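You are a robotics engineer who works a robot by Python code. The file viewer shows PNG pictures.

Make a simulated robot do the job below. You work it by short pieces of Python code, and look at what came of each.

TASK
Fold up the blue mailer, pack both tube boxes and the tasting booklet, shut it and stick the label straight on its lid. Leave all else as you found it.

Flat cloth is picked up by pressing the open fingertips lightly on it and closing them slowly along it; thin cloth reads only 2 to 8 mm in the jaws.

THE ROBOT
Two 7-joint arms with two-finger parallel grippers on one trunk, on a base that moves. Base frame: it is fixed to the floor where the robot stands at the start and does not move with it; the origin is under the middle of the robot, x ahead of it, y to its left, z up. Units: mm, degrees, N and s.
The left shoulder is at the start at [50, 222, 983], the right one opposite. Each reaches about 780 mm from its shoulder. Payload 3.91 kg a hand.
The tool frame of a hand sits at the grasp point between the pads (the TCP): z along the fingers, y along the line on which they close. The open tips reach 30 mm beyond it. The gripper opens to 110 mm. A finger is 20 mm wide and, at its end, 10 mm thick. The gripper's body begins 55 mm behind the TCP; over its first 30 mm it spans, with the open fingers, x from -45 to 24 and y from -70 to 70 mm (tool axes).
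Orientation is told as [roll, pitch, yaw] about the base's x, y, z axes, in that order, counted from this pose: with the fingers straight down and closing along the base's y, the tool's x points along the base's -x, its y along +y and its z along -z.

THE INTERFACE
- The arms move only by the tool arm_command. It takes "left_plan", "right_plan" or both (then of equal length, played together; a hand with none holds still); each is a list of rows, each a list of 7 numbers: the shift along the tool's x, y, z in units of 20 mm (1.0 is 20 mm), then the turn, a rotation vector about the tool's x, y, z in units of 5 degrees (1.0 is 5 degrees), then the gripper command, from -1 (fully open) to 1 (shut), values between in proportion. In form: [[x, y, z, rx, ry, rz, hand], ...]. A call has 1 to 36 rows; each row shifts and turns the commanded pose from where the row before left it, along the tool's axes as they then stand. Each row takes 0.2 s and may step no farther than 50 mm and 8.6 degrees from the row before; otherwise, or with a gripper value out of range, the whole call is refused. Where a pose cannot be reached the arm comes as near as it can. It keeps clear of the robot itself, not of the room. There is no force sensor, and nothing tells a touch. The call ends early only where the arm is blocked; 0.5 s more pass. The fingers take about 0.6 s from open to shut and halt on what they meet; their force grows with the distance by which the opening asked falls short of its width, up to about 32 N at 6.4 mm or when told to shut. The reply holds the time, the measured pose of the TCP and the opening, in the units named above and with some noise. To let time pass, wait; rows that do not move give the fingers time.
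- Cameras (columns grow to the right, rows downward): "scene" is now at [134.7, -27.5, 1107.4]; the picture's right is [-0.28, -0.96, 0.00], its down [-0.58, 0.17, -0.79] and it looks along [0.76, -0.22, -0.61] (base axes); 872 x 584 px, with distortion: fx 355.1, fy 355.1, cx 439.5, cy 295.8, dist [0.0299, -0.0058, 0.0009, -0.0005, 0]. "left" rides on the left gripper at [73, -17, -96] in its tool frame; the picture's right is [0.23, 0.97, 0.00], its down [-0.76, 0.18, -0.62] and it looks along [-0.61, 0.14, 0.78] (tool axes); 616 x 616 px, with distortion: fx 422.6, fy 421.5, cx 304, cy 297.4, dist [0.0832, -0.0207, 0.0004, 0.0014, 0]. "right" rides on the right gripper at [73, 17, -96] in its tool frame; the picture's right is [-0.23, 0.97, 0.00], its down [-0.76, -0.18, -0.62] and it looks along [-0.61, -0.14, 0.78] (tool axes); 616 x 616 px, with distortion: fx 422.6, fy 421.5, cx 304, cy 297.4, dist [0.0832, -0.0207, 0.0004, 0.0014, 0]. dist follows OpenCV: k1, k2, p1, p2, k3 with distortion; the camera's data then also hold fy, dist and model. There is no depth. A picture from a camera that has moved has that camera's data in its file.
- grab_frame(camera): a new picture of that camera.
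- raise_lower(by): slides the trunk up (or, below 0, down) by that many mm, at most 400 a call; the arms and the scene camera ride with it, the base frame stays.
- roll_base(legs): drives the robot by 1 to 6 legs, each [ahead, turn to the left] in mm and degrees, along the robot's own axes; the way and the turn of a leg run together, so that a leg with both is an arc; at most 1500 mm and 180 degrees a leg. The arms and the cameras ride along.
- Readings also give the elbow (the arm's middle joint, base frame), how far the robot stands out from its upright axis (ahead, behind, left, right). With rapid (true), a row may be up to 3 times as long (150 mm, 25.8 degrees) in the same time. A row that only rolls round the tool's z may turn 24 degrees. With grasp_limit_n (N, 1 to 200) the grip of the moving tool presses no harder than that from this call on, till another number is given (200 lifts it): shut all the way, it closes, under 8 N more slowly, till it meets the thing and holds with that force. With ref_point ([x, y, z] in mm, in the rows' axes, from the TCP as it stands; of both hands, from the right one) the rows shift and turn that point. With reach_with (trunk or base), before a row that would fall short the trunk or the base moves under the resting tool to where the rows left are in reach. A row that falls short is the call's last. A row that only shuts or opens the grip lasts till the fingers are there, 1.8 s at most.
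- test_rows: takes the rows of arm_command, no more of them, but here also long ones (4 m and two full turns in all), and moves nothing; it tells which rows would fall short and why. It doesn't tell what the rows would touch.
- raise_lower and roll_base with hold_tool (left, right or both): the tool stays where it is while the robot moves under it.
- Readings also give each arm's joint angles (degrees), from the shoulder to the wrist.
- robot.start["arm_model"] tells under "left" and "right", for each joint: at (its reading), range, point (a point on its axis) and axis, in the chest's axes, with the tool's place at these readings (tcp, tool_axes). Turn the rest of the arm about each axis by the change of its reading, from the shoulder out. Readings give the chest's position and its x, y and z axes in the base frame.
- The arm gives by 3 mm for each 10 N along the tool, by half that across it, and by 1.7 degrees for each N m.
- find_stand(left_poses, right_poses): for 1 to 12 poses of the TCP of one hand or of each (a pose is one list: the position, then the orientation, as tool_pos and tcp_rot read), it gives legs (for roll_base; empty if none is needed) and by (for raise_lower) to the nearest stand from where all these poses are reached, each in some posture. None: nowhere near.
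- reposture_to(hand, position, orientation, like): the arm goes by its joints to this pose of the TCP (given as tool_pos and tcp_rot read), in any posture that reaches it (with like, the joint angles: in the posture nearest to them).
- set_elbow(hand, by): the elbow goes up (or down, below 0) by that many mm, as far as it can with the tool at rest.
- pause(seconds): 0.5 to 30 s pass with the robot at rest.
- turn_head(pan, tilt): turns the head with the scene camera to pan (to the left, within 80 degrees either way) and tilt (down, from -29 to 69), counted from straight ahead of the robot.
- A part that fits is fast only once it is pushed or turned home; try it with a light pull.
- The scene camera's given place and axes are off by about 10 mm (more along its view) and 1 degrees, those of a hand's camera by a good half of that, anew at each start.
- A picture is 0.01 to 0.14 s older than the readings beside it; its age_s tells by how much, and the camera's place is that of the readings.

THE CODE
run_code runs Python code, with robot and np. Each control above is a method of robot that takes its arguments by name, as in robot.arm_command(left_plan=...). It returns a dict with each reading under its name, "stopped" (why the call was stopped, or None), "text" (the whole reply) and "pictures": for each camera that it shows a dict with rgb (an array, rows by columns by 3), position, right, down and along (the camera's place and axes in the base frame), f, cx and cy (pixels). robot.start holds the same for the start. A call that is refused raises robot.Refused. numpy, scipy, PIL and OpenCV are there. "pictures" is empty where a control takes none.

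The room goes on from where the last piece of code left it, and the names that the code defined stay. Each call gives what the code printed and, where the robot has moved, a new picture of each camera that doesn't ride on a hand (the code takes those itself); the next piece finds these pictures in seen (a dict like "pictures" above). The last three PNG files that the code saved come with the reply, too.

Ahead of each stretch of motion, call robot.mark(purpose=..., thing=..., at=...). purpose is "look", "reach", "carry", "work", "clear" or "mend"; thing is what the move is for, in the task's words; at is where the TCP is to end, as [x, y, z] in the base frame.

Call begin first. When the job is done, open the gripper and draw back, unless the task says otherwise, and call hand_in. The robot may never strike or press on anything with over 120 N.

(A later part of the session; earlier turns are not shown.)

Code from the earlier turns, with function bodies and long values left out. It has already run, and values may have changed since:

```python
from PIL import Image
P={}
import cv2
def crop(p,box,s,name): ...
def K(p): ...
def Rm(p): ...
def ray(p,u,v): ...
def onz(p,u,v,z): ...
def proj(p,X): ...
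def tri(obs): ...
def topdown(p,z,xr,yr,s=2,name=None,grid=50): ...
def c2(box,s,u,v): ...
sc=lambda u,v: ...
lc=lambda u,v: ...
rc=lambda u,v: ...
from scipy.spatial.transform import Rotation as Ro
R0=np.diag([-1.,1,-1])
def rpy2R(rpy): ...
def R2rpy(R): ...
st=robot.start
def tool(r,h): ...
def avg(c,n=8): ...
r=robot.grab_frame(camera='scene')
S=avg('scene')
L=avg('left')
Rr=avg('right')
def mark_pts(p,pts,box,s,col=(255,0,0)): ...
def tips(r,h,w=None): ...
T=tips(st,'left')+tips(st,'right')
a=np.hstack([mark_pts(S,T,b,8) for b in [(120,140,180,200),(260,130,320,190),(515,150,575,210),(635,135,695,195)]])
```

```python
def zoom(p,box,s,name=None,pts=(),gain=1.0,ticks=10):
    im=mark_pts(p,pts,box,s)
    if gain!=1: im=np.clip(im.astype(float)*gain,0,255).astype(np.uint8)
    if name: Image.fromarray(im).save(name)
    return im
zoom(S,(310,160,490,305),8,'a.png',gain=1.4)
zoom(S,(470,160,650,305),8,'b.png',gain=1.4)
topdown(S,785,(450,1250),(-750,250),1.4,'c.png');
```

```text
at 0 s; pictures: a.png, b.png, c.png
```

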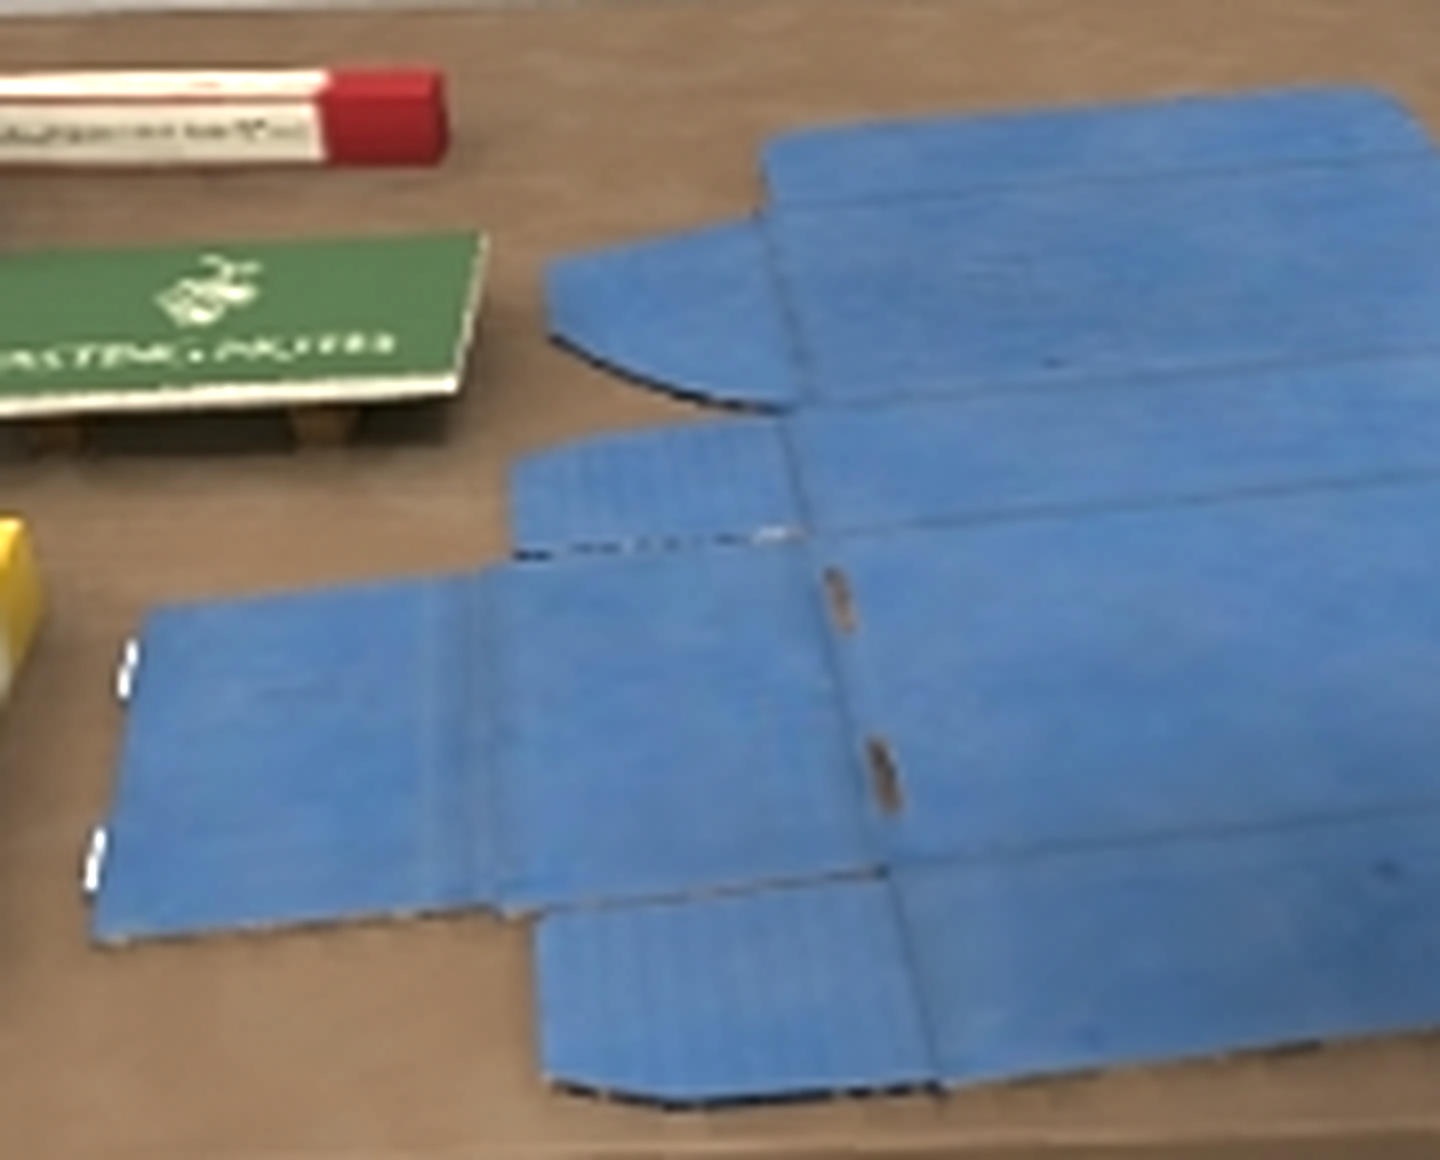

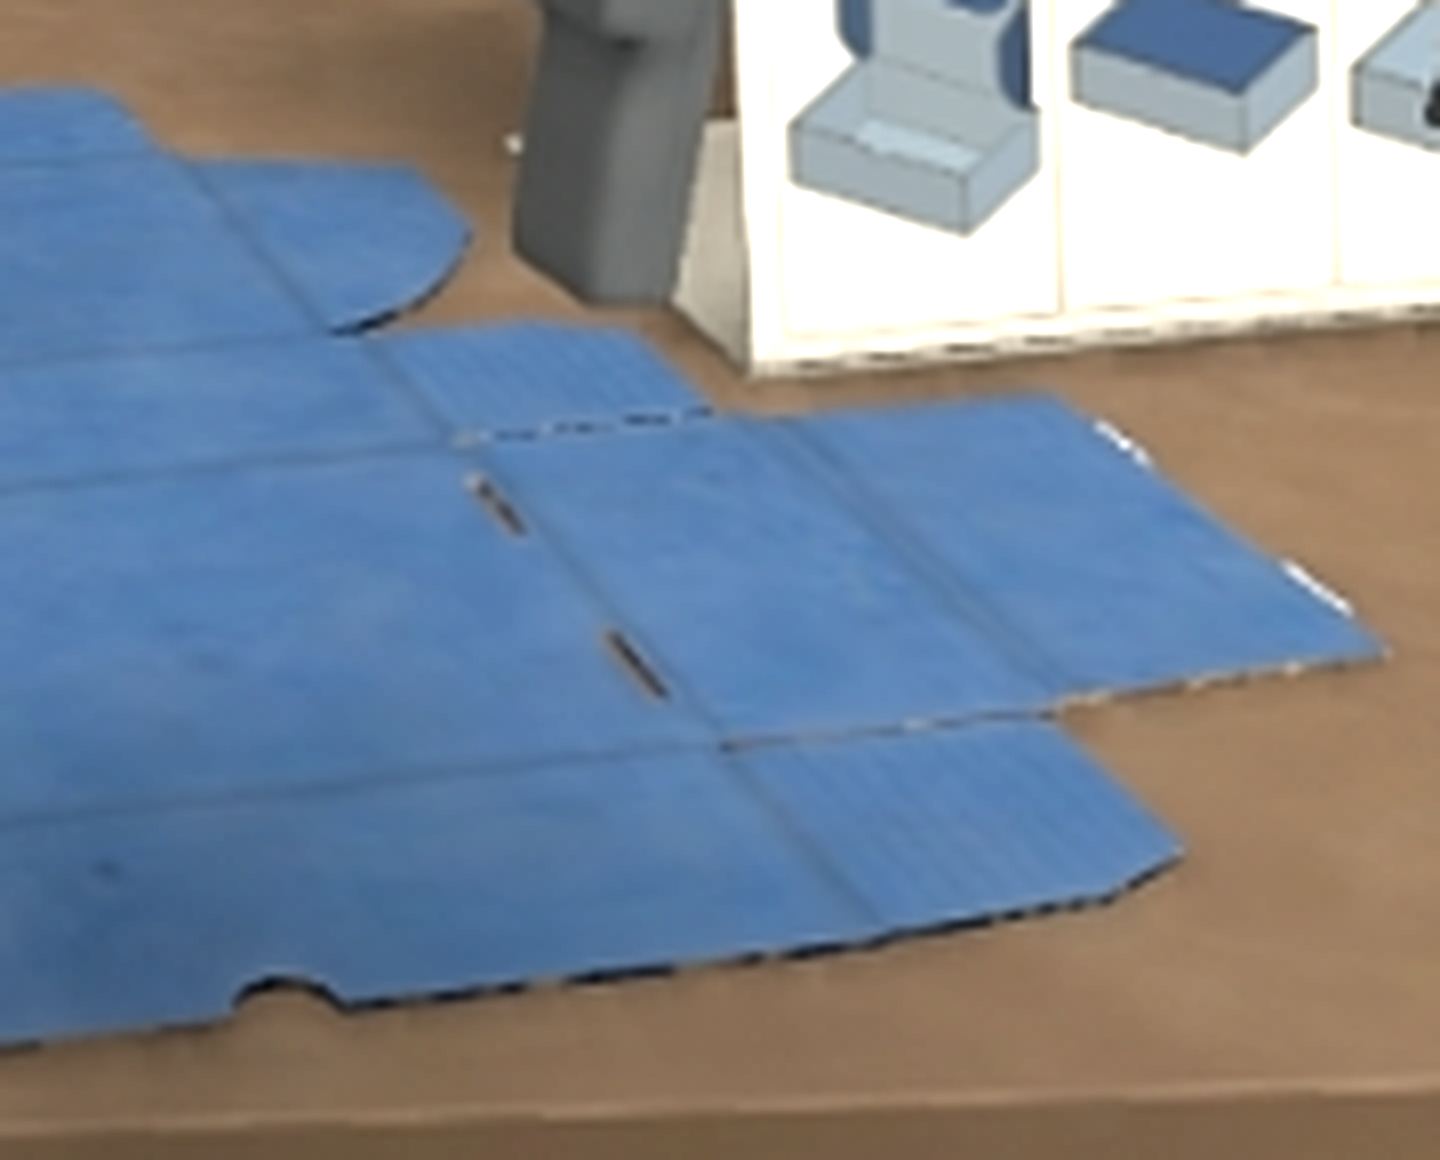

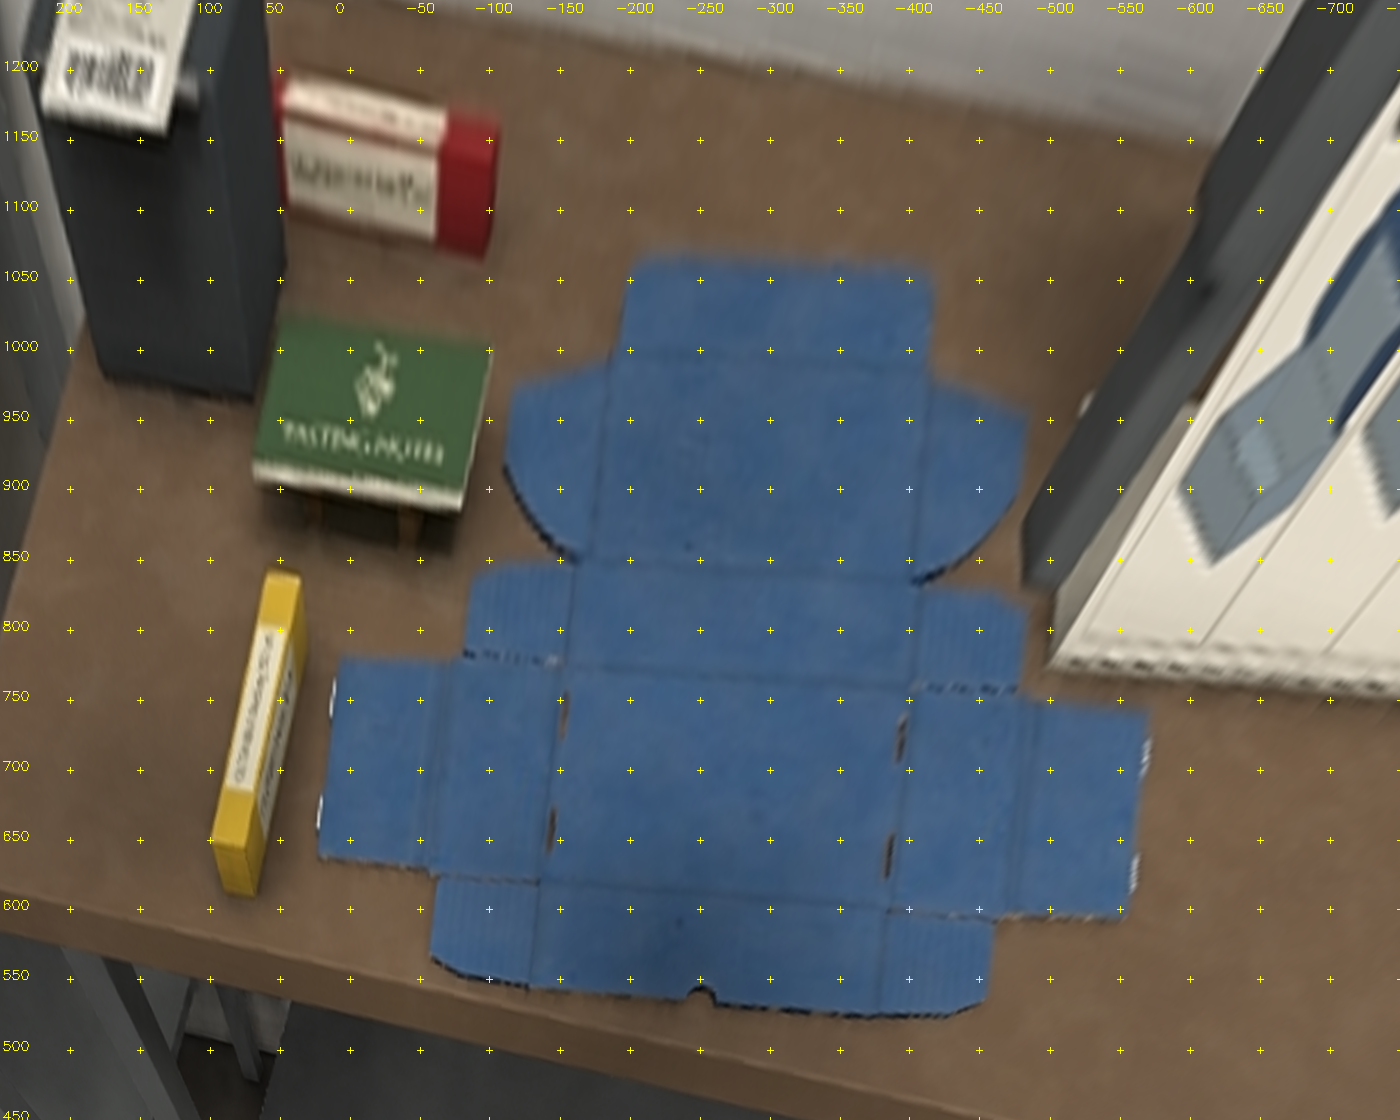

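```python
from scipy.optimize import least_squares
CAL={c:np.zeros(6) for c in ['scene','left','right']}
def fix(p,cal=None):
    c=(CAL if cal is None else cal)[p['cam']]
    raw=p.get('raw',p); R=Rm(raw)
    q=dict(raw); q['raw']=raw
    q['position']=np.array(raw['position'])+R.T@c[:3]
    R2=Ro.from_rotvec(np.radians(c[3:])).as_matrix().T@R
    q['right'],q['down'],q['along']=R2
    return q
sa=lambda u,v:(S,*c2((310,160),8,u,v))
sb=lambda u,v:(S,*c2((470,160),8,u,v))
names=['x','y','yaw','z','W','Lc','us','vs','ui','vi','vt','un','uf','vf','pa','pz','ue','ve']
x0=dict(x=690,y=-270,yaw=-4,z=785,W=150,Lc=245,us=42,vs=120,ui=72,vi=285,vt=288,un=140,uf=150,vf=122,pa=10,pz=30,ue=78,ve=200)
OB=[ # (fn(m)->(u,v), [obs])
(lambda m:(-m['W']/2,m['Lc']/2),[sa(888,872),lc(157,411),rc(1138,299)]),
(lambda m:(-m['W']/2,-m['Lc']/2),[sb(720,748),rc(410,362)]),
(lambda m:(m['W']/2,m['Lc']/2),[sa(802,535)]),
(lambda m:(m['W']/2,-m['Lc']/2),[sb(452,442)]),
(lambda m:(-m['us'],m['vs']),[sa(884,774),rc(1111,386)]),
(lambda m:(-m['us'],-m['vs']),[sb(635,663),rc(444,440)]),
(lambda m:(m['us'],m['vs']),[sa(840,600)]),
(lambda m:(m['us'],-m['vs']),[sb(497,507)]),
(lambda m:(-m['ui'],m['vi']),[sa(93,938),lc(823,633)]),
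(lambda m:(m['ui'],m['vi']),[sa(146,610),lc(724,994)]),
(lambda m:(-m['ui'],-m['vi']),[sb(1388,652)]),
(lambda m:(m['ui'],-m['vi']),[sb(1052,396)]),
(lambda m:(-m['us'],m['vt']),[sa(95,860),lc(806,723)]),
(lambda m:(m['us'],m['vt']),[sa(127,670),lc(747,930)]),
(lambda m:(-m['us'],-m['vt']),[sb(1319,588)]),
(lambda m:(m['us'],-m['vt']),[sb(1123,442)]),
(lambda m:(-m['un'],0),[sb(285,978),rc(753,174)]),
(lambda m:(-m['uf'],m['vf']),[sa(940,1090),lc(132,77)]),
(lambda m:(-m['uf'],-m['vf']),[sb(890,932),rc(361,181)]),
(lambda m:(-m['ue'],m['ve']),[lc(511,517),sa(500,915)]),
(lambda m:(m['ue'],m['ve']),[lc(461,950)]),
(lambda m:(-m['ue'],-m['ve']),[rc(186,383)]),
]
FO=[ # hand, sx, sy, obs
('left',-1,1,(S,*c2((120,140),8,318,241))),('left',1,1,(S,*c2((120,140),8,262,295))),
('right',-1,-1,(S,*c2((635,135),8,107,319))),('right',1,-1,(S,*c2((635,135),8,215,370))),
('left',1,-1,(L,*c2((60,150),6,423,222))),('left',-1,-1,(L,*c2((60,150),6,443,540))),
('left',1,1,(L,*c2((420,230),6,332,143))),('left',-1,1,(L,*c2((420,230),6,179,402))),
('right',1,-1,(Rr,*c2((80,220),6,357,163))),('right',-1,-1,(Rr,*c2((80,220),6,502,414))),
('right',1,1,(Rr,*c2((430,145),6,213,198))),('right',-1,1,(Rr,*c2((430,145),6,209,520)))]
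def tool_from_cam(p,h):
    pc=np.array([73,-17 if h=='left' else 17,-96.])
    t,R=tool(st,h); return np.array(p['position'])-R@pc,R
print(tool_from_cam(L,'left')[0],tool_from_cam(Rr,'right')[0])
TP={'left':tool(st,'left'),'right':tool(st,'right')}
def b2w(m,u,v,w=0):
    a=np.radians(m['yaw']); return np.array([m['x']+u*np.cos(a)-v*np.sin(a),m['y']+u*np.sin(a)+v*np.cos(a),m['z']+w])
def res(x):
    m=dict(zip(names,x)); n=len(names); cal={c:x[n+6*i:n+6*i+6] for i,c in enumerate(['scene','left','right'])}
    F={id(p):fix(p,cal) for p in (S,L,Rr)}
    r=[]
    for f,obs in OB:
        X=b2w(m,*f(m))
        for p,u,v in obs: r+=list((proj(F[id(p)],X)[0]-(u,v))/0.5)
    for h,sx,sy,(p,u,v) in FO:
        t,R=TP[h]; X=t+R@np.array([sx*m['pa'],sy*55,m['pz']])
        r+=list((proj(F[id(p)],X)[0]-(u,v))/1.0)
    r+=list(cal['scene']/[6,6,10,.7,.7,.7])+list(cal['left']/[3.5,3.5,5,.4,.4,.4])+list(cal['right']/[3.5,3.5,5,.4,.4,.4])
    r+=[(m['pa']-10)/1,(m['pz']-30)/1]
    return np.array(r)
sol=least_squares(res,np.r_[[x0[k] for k in names],np.zeros(18)],loss='soft_l1')
M=dict(zip(names,sol.x)); print({k:round(v,1) for k,v in M.items()}); print(sol.x[len(names):].reshape(3,6).round(2)); print(res(sol.x).round(1))
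print(np.sqrt(np.diag(np.linalg.inv(sol.jac.T@sol.jac))).round(1))
```

```text
[ 498.2          70.33242258 1034.27047563] [ 391.30255578 -255.22709045 1013.97273725]
{'x': np.float64(686.7), 'y': np.float64(-259.8), 'yaw': np.float64(-6.4), 'z': np.float64(779.5), 'W': np.float64(161.5), 'Lc': np.float64(247.7), 'us': np.float64(41.9), 'vs': np.float64(119.8), 'ui': np.float64(72.9), 'vi': np.float64(287.3), 'vt': np.float64(289.3), 'un': np.float64(145.7), 'uf': np.float64(156.9), 'vf': np.float64(123.4), 'pa': np.float64(9.5), 'pz': np.float64(29.9), 'ue': np.float64(80.3), 've': np.float64(204.9)}
[[ 0.82  4.47 -6.33 -0.18 -0.82  0.97]
 [ 2.03 -2.39  4.54 -0.42 -0.84  0.34]
 [ 2.    2.91 -2.22  0.01 -0.18 -0.12]]
[ 0.1  0.2 -0.2  0.   0.3  0.1  0.5 -0.2  0.3  0.1  1.3 -0.9  1.3 -0.5
  0.   0.5  0.2 -0.4 -0.7  0.4 -0.2 -0.6  0.2  0.1 -0.  -0.3 -0.   0.5
  0.   0.3  0.2 -0.3  0.  -0.3  0.1  0.1 -0.1 -0.6  0.3  0.1  0.   0.7
  0.2  0.2  1.  -0.3 -1.   0.3 -0.4 -0.2 -3.5  0.5  0.8 -0.1  0.4 -0.4
  0.  -0.3 -0.9  1.9 -1.3  0.9 -0.5  0.1 -0.  -0.  -0.1  0.2 -0.6  0.1
 -0.1 -0.2 -0.2 -0.  -0.1 -0.5  1.5 -0.4  0.6 -1.  -0.   0.  -0.5  0.1
  0.   0.5  0.4 -0.3 -0.1 -0.1 -0.   0.8 -0.1 -0.3  0.1  0.7 -0.6 -0.3
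 -1.2  1.4  0.6 -0.7  0.9 -1.1 -2.1  0.8  0.6  0.8 -0.4  0.  -0.4 -0.3
 -0.5 -0.1]
[2.5 1.2 0.1 2.  1.6 1.3 0.5 0.7 0.7 1.4 1.4 1.2 1.2 0.7 0.2 1.  0.8 1.
 1.7 1.5 1.  0.2 0.2 0.1 0.5 0.9 0.9 0.3 0.2 0.1 0.6 0.9 0.9 0.2 0.2 0.1]
at 0 s; pictures: none, as the robot has not moved
```

```python
n=len(names)
for i,c in enumerate(['scene','left','right']): CAL[c]=sol.x[n+6*i:n+6*i+6].copy()
def w2b(m,X):
    a=np.radians(m['yaw']); d=np.array(X)-[m['x'],m['y'],m['z']]
    return np.array([d[0]*np.cos(a)+d[1]*np.sin(a),-d[0]*np.sin(a)+d[1]*np.cos(a),d[2]])
def trif(obs):
    X,e=tri([(fix(p),u,v) for p,u,v in obs]); return w2b(M,X).round(1),e
for f,obs in OB:
    if len(obs)>1: print(np.round(f(M),1),trif(obs))
print('ear L',trif([sa(547,1078),lc(500,287)]),trif([sa(675,1100),lc(385,188)]))
print('ear R',trif([sb(1110,895),rc(212,210)]))
print('back ear L',trif([sa(513,465),lc(425,1066)]))
print('yellow top',trif([sc(44,366),lc(1092,657)]),trif([sc(210,140),lc(785,1083)]),trif([sc(110,364),lc(1008,625)]),trif([sc(162,141),lc(855,1102)]))
print('book',trif([sc(430,66),lc(434,1143)]),trif([sc(143,83),lc(856,1247)]))
def topb(p,w,ur,vr,s=2,name=None,grid=50,m=None,gain=1.3):
    m=m or M
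    us=np.arange(ur[1],ur[0],-1/s); vs=np.arange(vr[1],vr[0],-1/s)
    VV,UU=np.meshgrid(vs,us); pts=b2w(m,UU.ravel(),VV.ravel(),np.full(UU.size,w)).T
    uv=proj(p,pts).astype(np.float32).reshape(*UU.shape,2)
    im=cv2.remap(np.ascontiguousarray(p['rgb']),uv[...,0],uv[...,1],cv2.INTER_CUBIC)
    im=np.clip(im*gain,0,255).astype(np.uint8)
    if grid:
        for x in range(int(np.ceil(ur[0]/grid)*grid),int(ur[1]),grid):
            r=int((ur[1]-x)*s); cv2.putText(im,str(x),(2,r),0,0.45,(255,255,0),1)
            for y in range(int(np.ceil(vr[0]/grid)*grid),int(vr[1]),grid):
                c=int((vr[1]-y)*s); cv2.drawMarker(im,(c,r),(255,255,0),cv2.MARKER_CROSS,6,1)
        for y in range(int(np.ceil(vr[0]/grid)*grid),int(vr[1]),grid):
            c=int((vr[1]-y)*s); cv2.putText(im,str(y),(c-15,12),0,0.45,(255,255,0),1)
    if name: Image.fromarray(im).save(name)
    return im
topb(fix(S),0,(-260,560),(-450,560),1.5,'a.png');
topb(fix(L),0,(-220,220),(60,400),3,'b.png');
topb(fix(Rr),0,(-220,60),(-320,200),3,'c.png');
```

```text
[-80.7 123.8] (array([-80.7, 123.8,  -0. ]), [0.2, 0.1, 0.1])
[ -80.7 -123.8] (array([ -79.9, -124.1,   -0.7]), [0.2, 0.2])
[-41.9 119.8] (array([-41.8, 119.7,   0.4]), [0.2, 0.2])
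[ -41.9 -119.8] (array([ -42.8, -119.7,    1.1]), [0.3, 0.3])
[-72.9 287.3] (array([-73.5, 287. ,   0.9]), [0.1, 0.1])
[ 72.9 287.3] (array([ 73.6, 287.4,  -0.6]), [0.2, 0.2])
[-41.9 289.3] (array([-43. , 289.2,   0.8]), [0.0, 0.0])
[ 41.9 289.3] (array([ 41.6, 289.1,   0.6]), [0.3, 0.3])
[-145.7    0. ] (array([-148.3,   -1.1,    2.7]), [0.8, 0.8])
[-156.9  123.4] (array([-1.568e+02,  1.236e+02, -1.000e-01]), [0.2, 0.2])
[-156.9 -123.4] (array([-160.1, -121.4,    4.4]), [0.1, 0.1])
[-80.3 204.9] (array([-80.4, 204.9,  -0. ]), [0.1, 0.1])
ear L (array([-138.4,  197.4,   -0.3]), [0.3, 0.3]) (array([-152.8,  173.4,    2. ]), [0.1, 0.1])
ear R (array([-153.6, -171.6,    2.3]), [0.6, 0.6])
back ear L (array([145. , 197.1,  -4. ]), [0.0, 0.0])
yellow top (array([-102.4,  353.9,   21.7]), [0.1, 0.1]) (array([ 86.3, 313.7,  20. ]), [0.1, 0.1]) (array([-103.2,  330.7,   19.9]), [0.3, 0.3]) (array([ 87.7, 336.8,  20.7]), [0.7, 0.7])
book (array([155.8, 208. ,  18.4]), [0.4, 0.4]) (array([169.3, 357.4,  17.1]), [0.0, 0.0])
at 0 s; pictures: a.png, b.png, c.png
```

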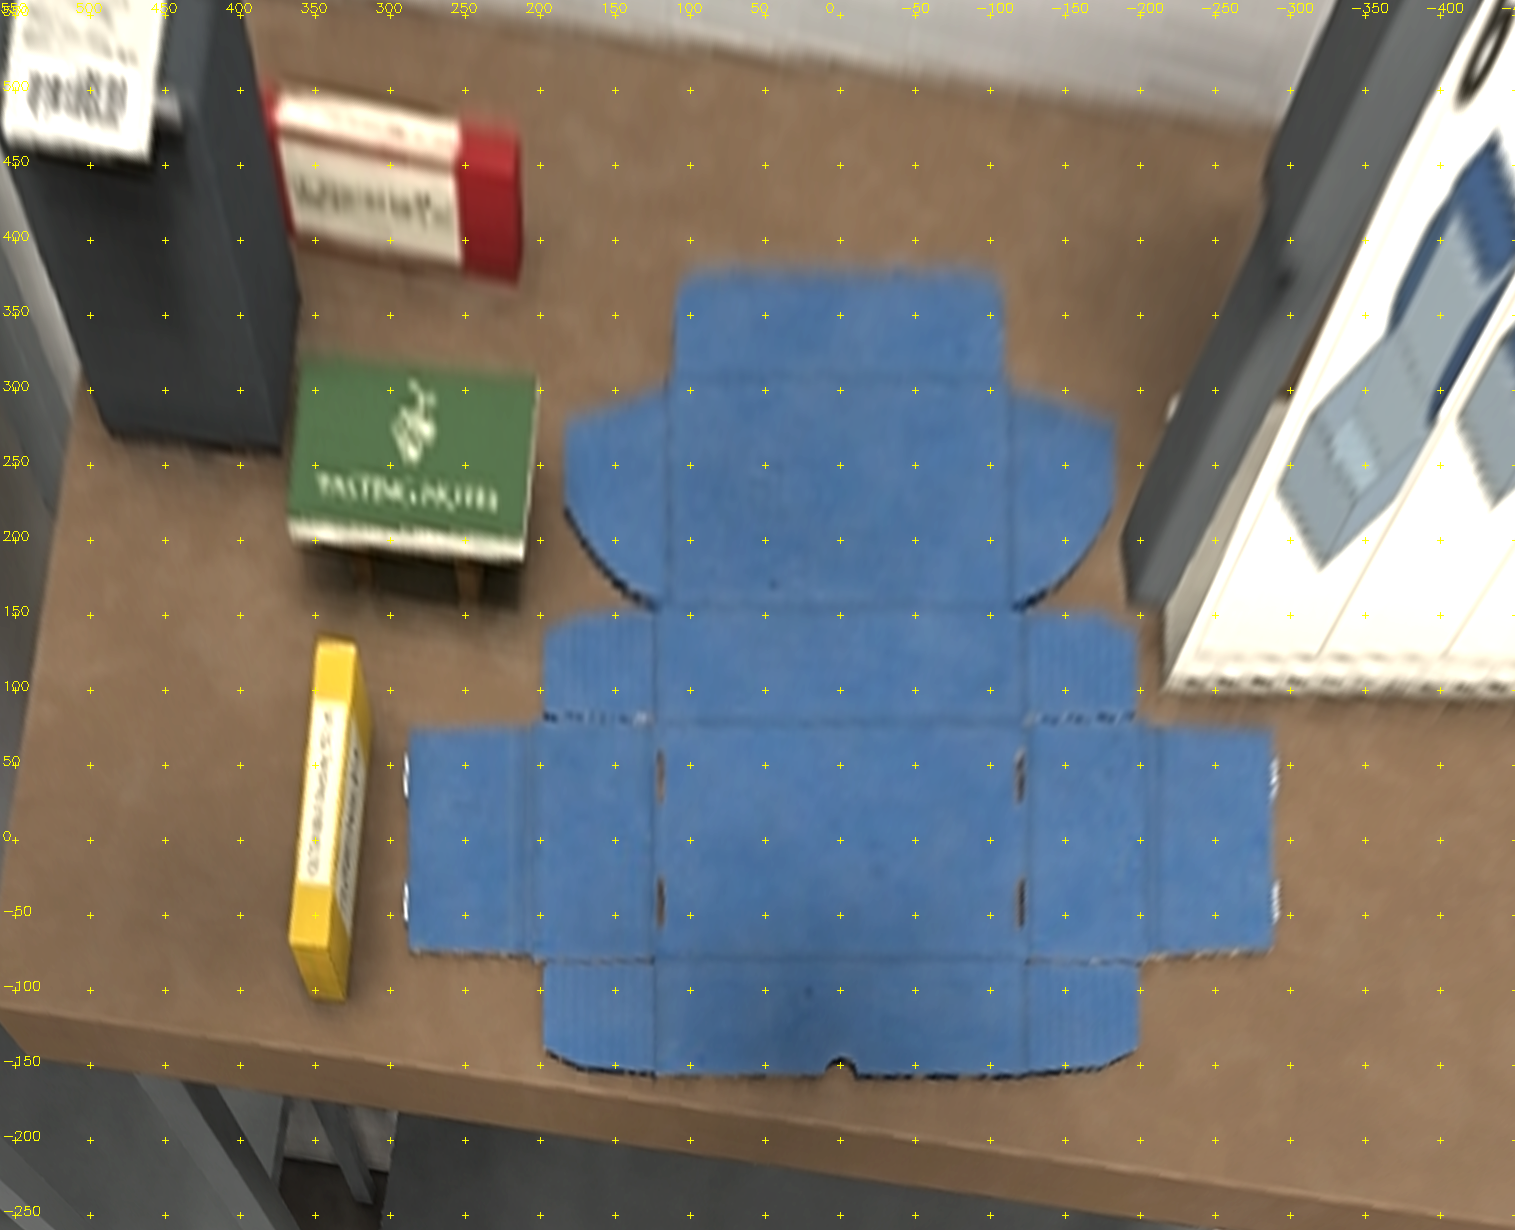

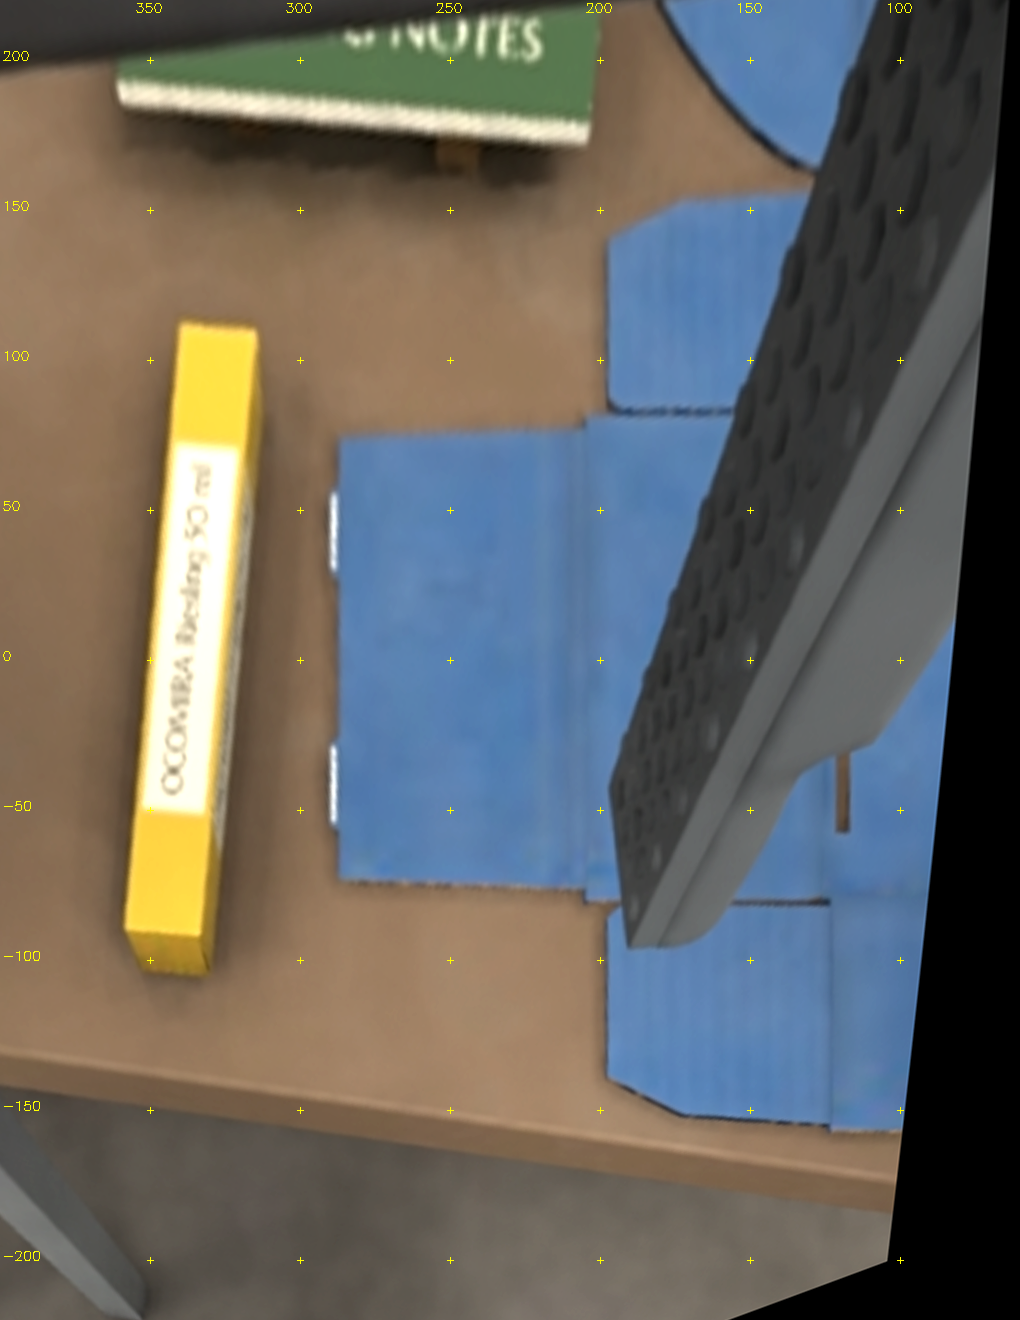

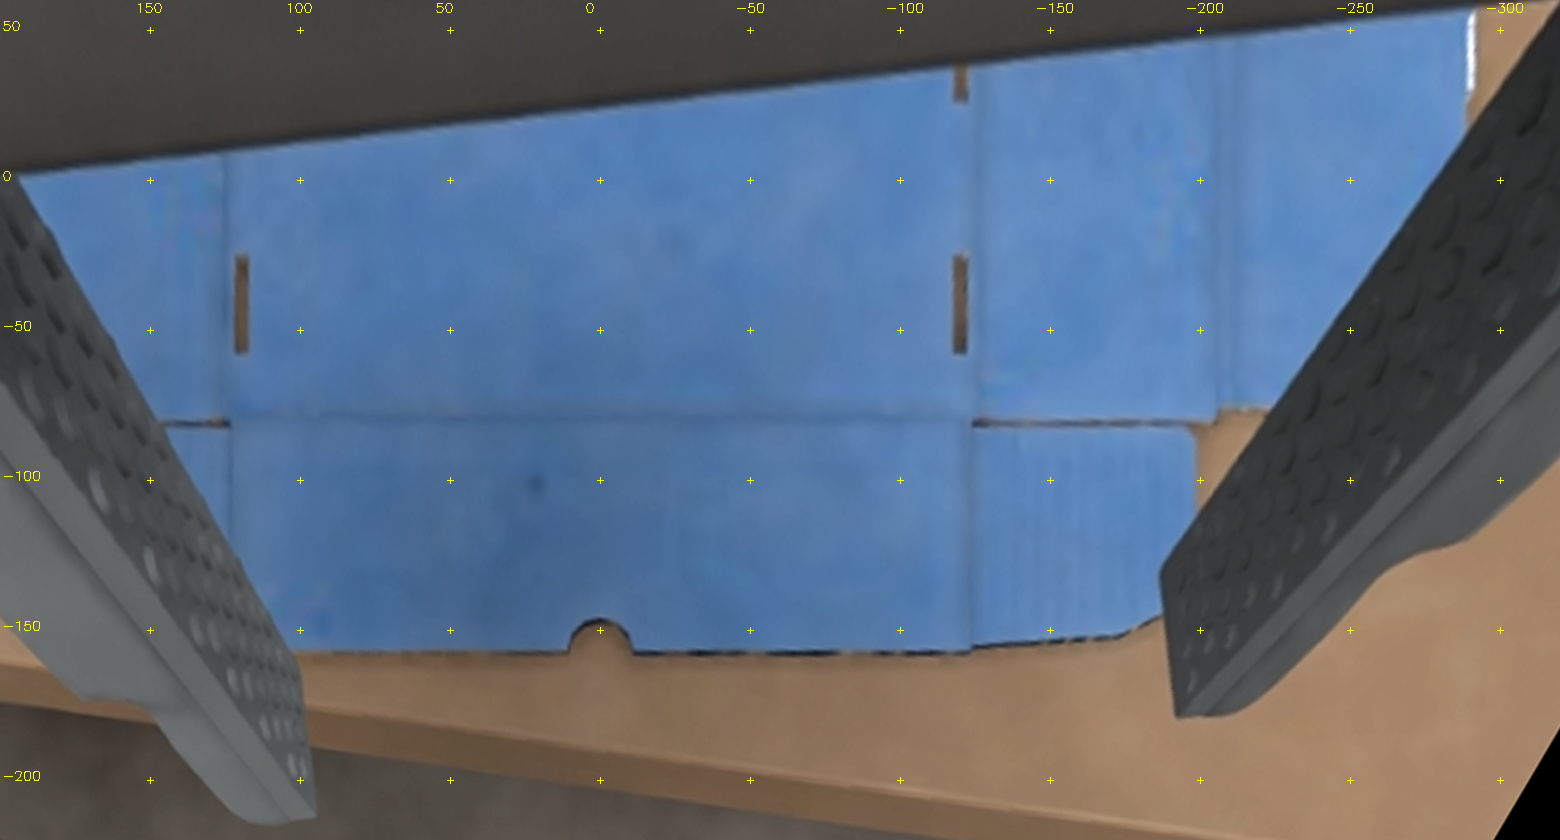

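```python
Sf=fix(S)
for nm,(u,v,z) in dict(edgeL=(116,314,778),edgeM=(500,300.5,778),edgeR=(870,289,778),backL=(310,161,778),backR=(530,155,778),legL=(297,505,0),legR=(748,492,0),otherleg=(210,526,0),otherfar=(228,150,778),othernear=(2,290,778)).items():
    print(nm,onz(Sf,u,v,z).round(0))
for z in (150,250,350,450): print('shelf',z,onz(Sf,283,390,z).round(0),onz(Sf,762,374,z).round(0))
AM=robot.start['arm_model']
def fk(h,q,full=False):
    m=AM[h]; T=np.eye(4); pts=[]; axs=[]
    for i in range(7):
        a=np.array(m['axis'][i]);a/=np.linalg.norm(a);p=np.array(m['point'][i])
        pts.append(T[:3,:3]@p+T[:3,3]); axs.append(T[:3,:3]@a)
        R=Ro.from_rotvec(a*np.radians(q[i]-m['at'][i])).as_matrix()
        A=np.eye(4);A[:3,:3]=R;A[:3,3]=p-R@p; T=T@A
    t=T[:3,:3]@np.array(m['tcp'])+T[:3,3]; R=T[:3,:3]@np.array(m['tool_axes']).T
    return (t,R,np.array(pts),np.array(axs)) if full else (t,R)
for h in ('left','right'):
    t,R,pts,axs=fk(h,np.zeros(7),True); print(h,t.round(0),R.round(2),pts.round(0),axs.round(2))
import inspect
print([m for m in dir(robot) if not m.startswith('_')])
```

```text
edgeL [642. 319. 778.]
edgeM [ 502. -220.  778.]
edgeR [ 366. -740.  778.]
backL [1305.   51.  778.]
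backR [1132. -596.  778.]
legL [688. 267.   0.]
legR [ 354. -993.    0.]
otherleg [704. 497.   0.]
otherfar [1517.  311.  778.]
othernear [766. 515. 778.]
shelf 150 [995. 284. 150.] [  597. -1249.   150.]
shelf 250 [905. 252. 250.] [  548. -1122.   250.]
shelf 350 [814. 219. 350.] [ 499. -994.  350.]
shelf 450 [723. 187. 450.] [ 450. -866.  450.]
left [  50.  222. -776.] [[-1. -0. -0.]
 [-0.  1.  0.]
 [ 0.  0. -1.]] [[  50.  158.    0.]
 [  50.  222.    0.]
 [  50.  222.  -89.]
 [  70.  222. -298.]
 [  50.  222. -390.]
 [  50.  222. -586.]
 [  50.  222. -641.]] [[ 0. -1.  0.]
 [ 1.  0. -0.]
 [ 0. -0.  1.]
 [ 0. -1. -0.]
 [ 0. -0.  1.]
 [ 0. -1.  0.]
 [ 0. -0.  1.]]
right [  50. -222. -775.] [[-1.  0. -0.]
 [ 0.  1. -0.]
 [ 0. -0. -1.]] [[  50. -158.    0.]
 [  50. -222.    0.]
 [  50. -222.  -89.]
 [  70. -222. -298.]
 [  50. -222. -390.]
 [  50. -222. -585.]
 [  50. -222. -640.]] [[ 0. -1.  0.]
 [-1.  0. -0.]
 [ 0. -0. -1.]
 [-0. -1.  0.]
 [-0. -0. -1.]
 [-0. -1.  0.]
 [-0. -0. -1.]]
['Refused', 'start']
at 0 s; pictures: none, as the robot has not moved
```

```python
robot.mark(purpose='reach',thing='blue mailer',at=[393,-255,1166])
r=robot.raise_lower(by=150); print(r['text'])
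S1=avg('scene'); L1=avg('left'); R1=avg('right'); r1=r
zoom(S1,(540,110,740,280),7,'a.png');
Image.fromarray(np.hstack([L1['rgb'],R1['rgb']])).save('b.png')
```

```text
t: 2.4
left_tool_pos: [499.9, 70.4, 1186.1]
left_tcp_rot: [-0.1, 0.0, 0.0]
left_grip_width: 109.8
left_joint angles: [114.8, 11.6, -82.9, 57.7, -74.7, 112.7, -129.3]
left_elbow: [315.6, 264.3, 1257.0]
right_tool_pos: [390.8, -254.9, 1163.9]
right_tcp_rot: [0.0, 0.1, -0.1]
right_grip_width: 109.9
right_joint angles: [-21.0, 138.7, 38.6, 99.6, -44.8, 89.2, -145.0]
right_elbow: [150.1, -410.6, 1341.6]
trunk travel left (down, up): [-375.0, 107.0]
robot x, y, heading: [-1.0, -0.9, -0.2]
stands out: [547.0, 293.0, 330.0, 484.0]
chest position: [0.1, -0.2, 1134.0]
chest axes: [[1.0, 0.0, -0.0001], [0.0, 1.0, 0.0], [0.0001, 0.0, 1.0]]
head pan, tilt: [-16.2, 37.4]
at 2 s; pictures: scene, a.png, b.png
```

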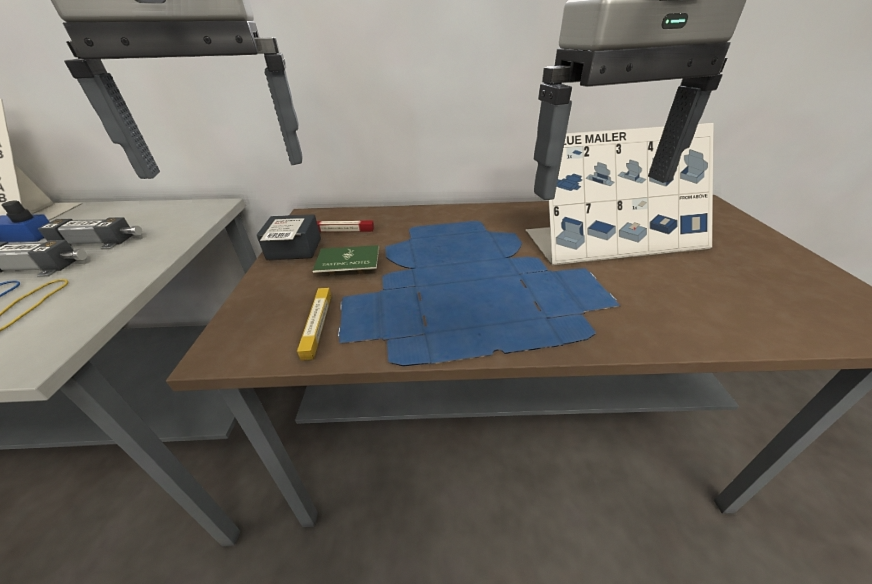

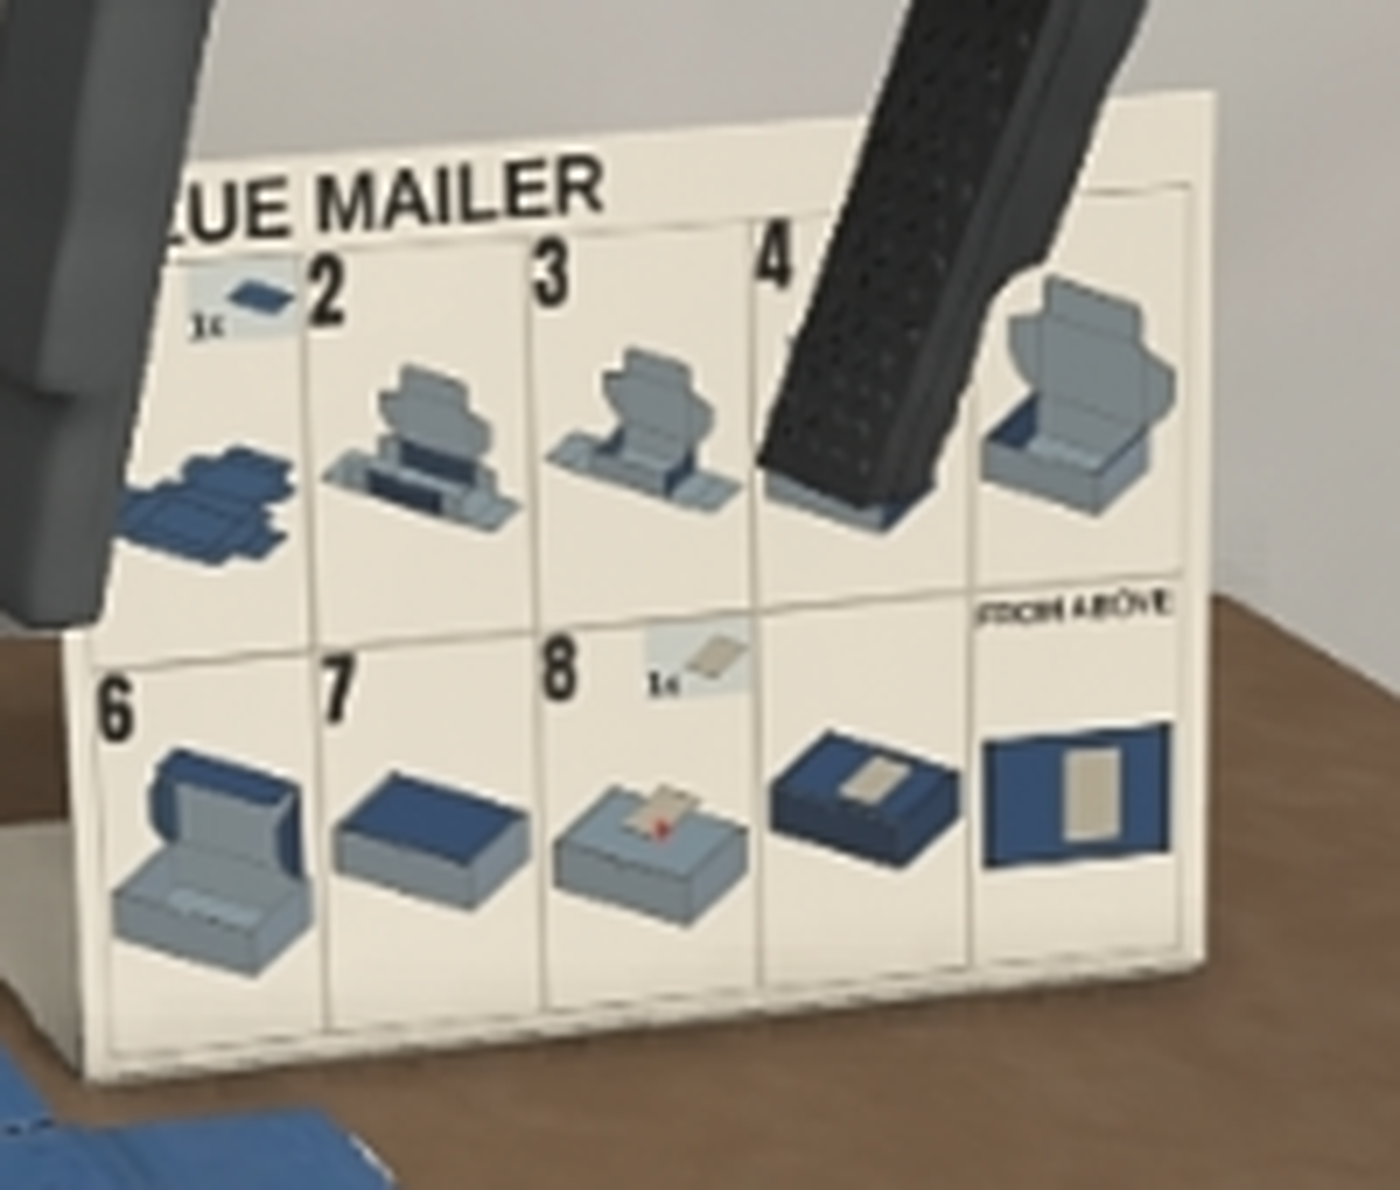

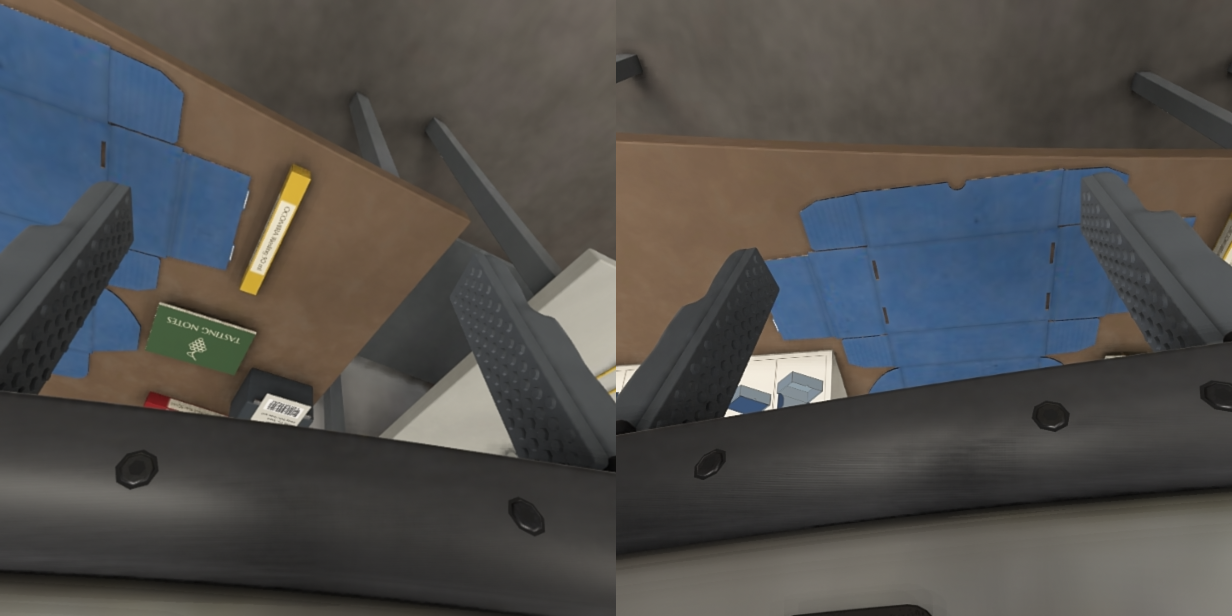

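```python
robot.mark(purpose='look',thing='blue mailer',at=[393,-255,1166])
r=robot.turn_head(pan=0,tilt=55); print(r['text'])
S2=avg('scene'); print({k:v for k,v in S2.items() if k in('position','along')})
```

```text
t: 3.6
left_tool_pos: [498.2, 70.6, 1185.7]
left_tcp_rot: [-0.1, 0.0, 0.0]
left_grip_width: 109.8
left_joint angles: [114.9, 11.6, -82.9, 57.6, -74.7, 112.7, -129.3]
left_elbow: [318.0, 264.6, 1261.2]
right_tool_pos: [392.1, -255.8, 1164.6]
right_tcp_rot: [0.0, 0.1, -0.1]
right_grip_width: 109.9
right_joint angles: [-20.9, 138.8, 38.7, 99.6, -44.7, 89.3, -145.1]
right_elbow: [149.5, -409.8, 1343.5]
trunk travel left (down, up): [-375.0, 107.0]
robot x, y, heading: [-1.0, -0.9, -0.2]
stands out: [547.0, 293.0, 329.0, 484.0]
chest position: [-0.0, -0.2, 1134.0]
chest axes: [[1.0, 0.0, 0.0], [0.0, 1.0, 0.0], [0.0, 0.0, 1.0]]
head pan, tilt: [0.1, 55.0]
{'position': array([1.2080e+02, 1.0000e-01, 1.2297e+03]), 'along': array([ 0.5737,  0.0009, -0.819 ])}
at 4 s; pictures: scene
```

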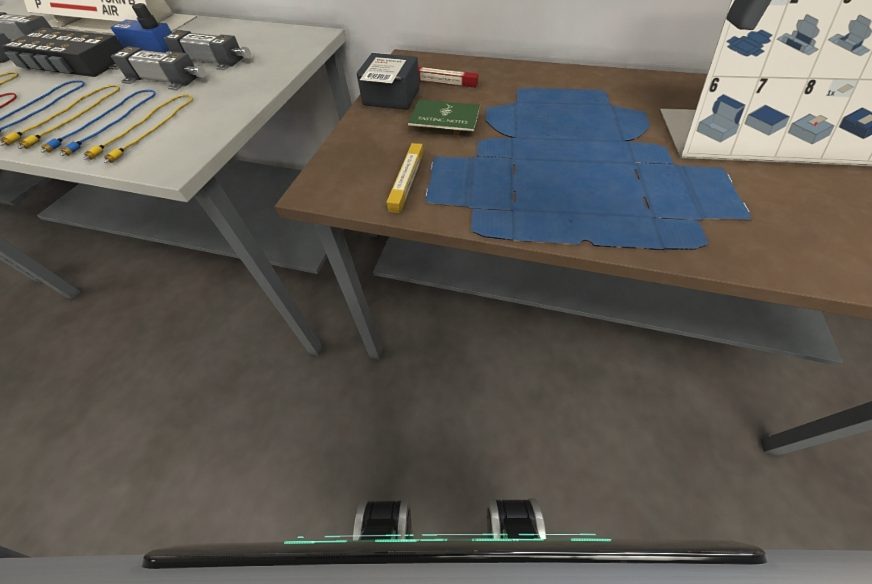

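```python
def sim_legs(legs,p=(0,0,0)):
    x,y,h=p
    for a,t in legs:
        n=50
        for i in range(n):
            hh=np.radians(h+t*(i+.5)/n); x+=a/n*np.cos(hh); y+=a/n*np.sin(hh)
        h+=t
    return np.array([x,y,h])
tg=b2w(M,-400,0)
f=lambda z:sim_legs([[70,z[0]],[z[1],0],[70,M['yaw']-z[0]]])[:2]-tg[:2]
z=least_squares(f,[-42,230]).x
legs=[[70,float(z[0])],[float(z[1]),0],[70,float(M['yaw']-z[0])]]; print(tg,legs)
robot.mark(purpose='reach',thing='blue mailer',at=[650,-510,1165])
r=robot.roll_base(legs=legs); print(r['text'])
S3=avg('scene'); L3=avg('left'); R3=avg('right'); r3=r
Image.fromarray(np.hstack([L3['rgb'],R3['rgb']])).save('b.png')
topb(fix(S3),0,(-260,560),(-450,560),1.5,'a.png');
```

```text
[ 289.14567132 -215.51307784  779.54575879] [[70, -44.373448781995585], [229.20904800747658, 0], [70, 38.01440346487603]]
t: 9.5
left_tool_pos: [787.7, -222.5, 1187.5]
left_tcp_rot: [0.0, 0.0, -8.1]
left_grip_width: 109.8
left_joint angles: [114.9, 11.4, -82.9, 57.3, -74.8, 112.8, -129.5]
left_elbow: [636.4, -8.1, 1261.0]
right_tool_pos: [635.5, -530.9, 1165.9]
right_tcp_rot: [0.0, 0.0, -8.1]
right_grip_width: 109.9
right_joint angles: [-20.9, 138.8, 38.7, 99.4, -44.7, 89.4, -145.1]
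right_elbow: [370.4, -648.6, 1345.1]
trunk travel left (down, up): [-375.0, 107.0]
robot x, y, heading: [283.8, -220.9, -8.0]
stands out: [548.0, 293.0, 329.0, 483.0]
chest position: [283.8, -221.3, 1132.8]
chest axes: [[0.99, -0.1414, 0.0], [0.1414, 0.99, -0.0002], [0.0001, 0.0002, 1.0]]
head pan, tilt: [0.1, 55.0]
at 9 s; pictures: scene, b.png, a.png
```

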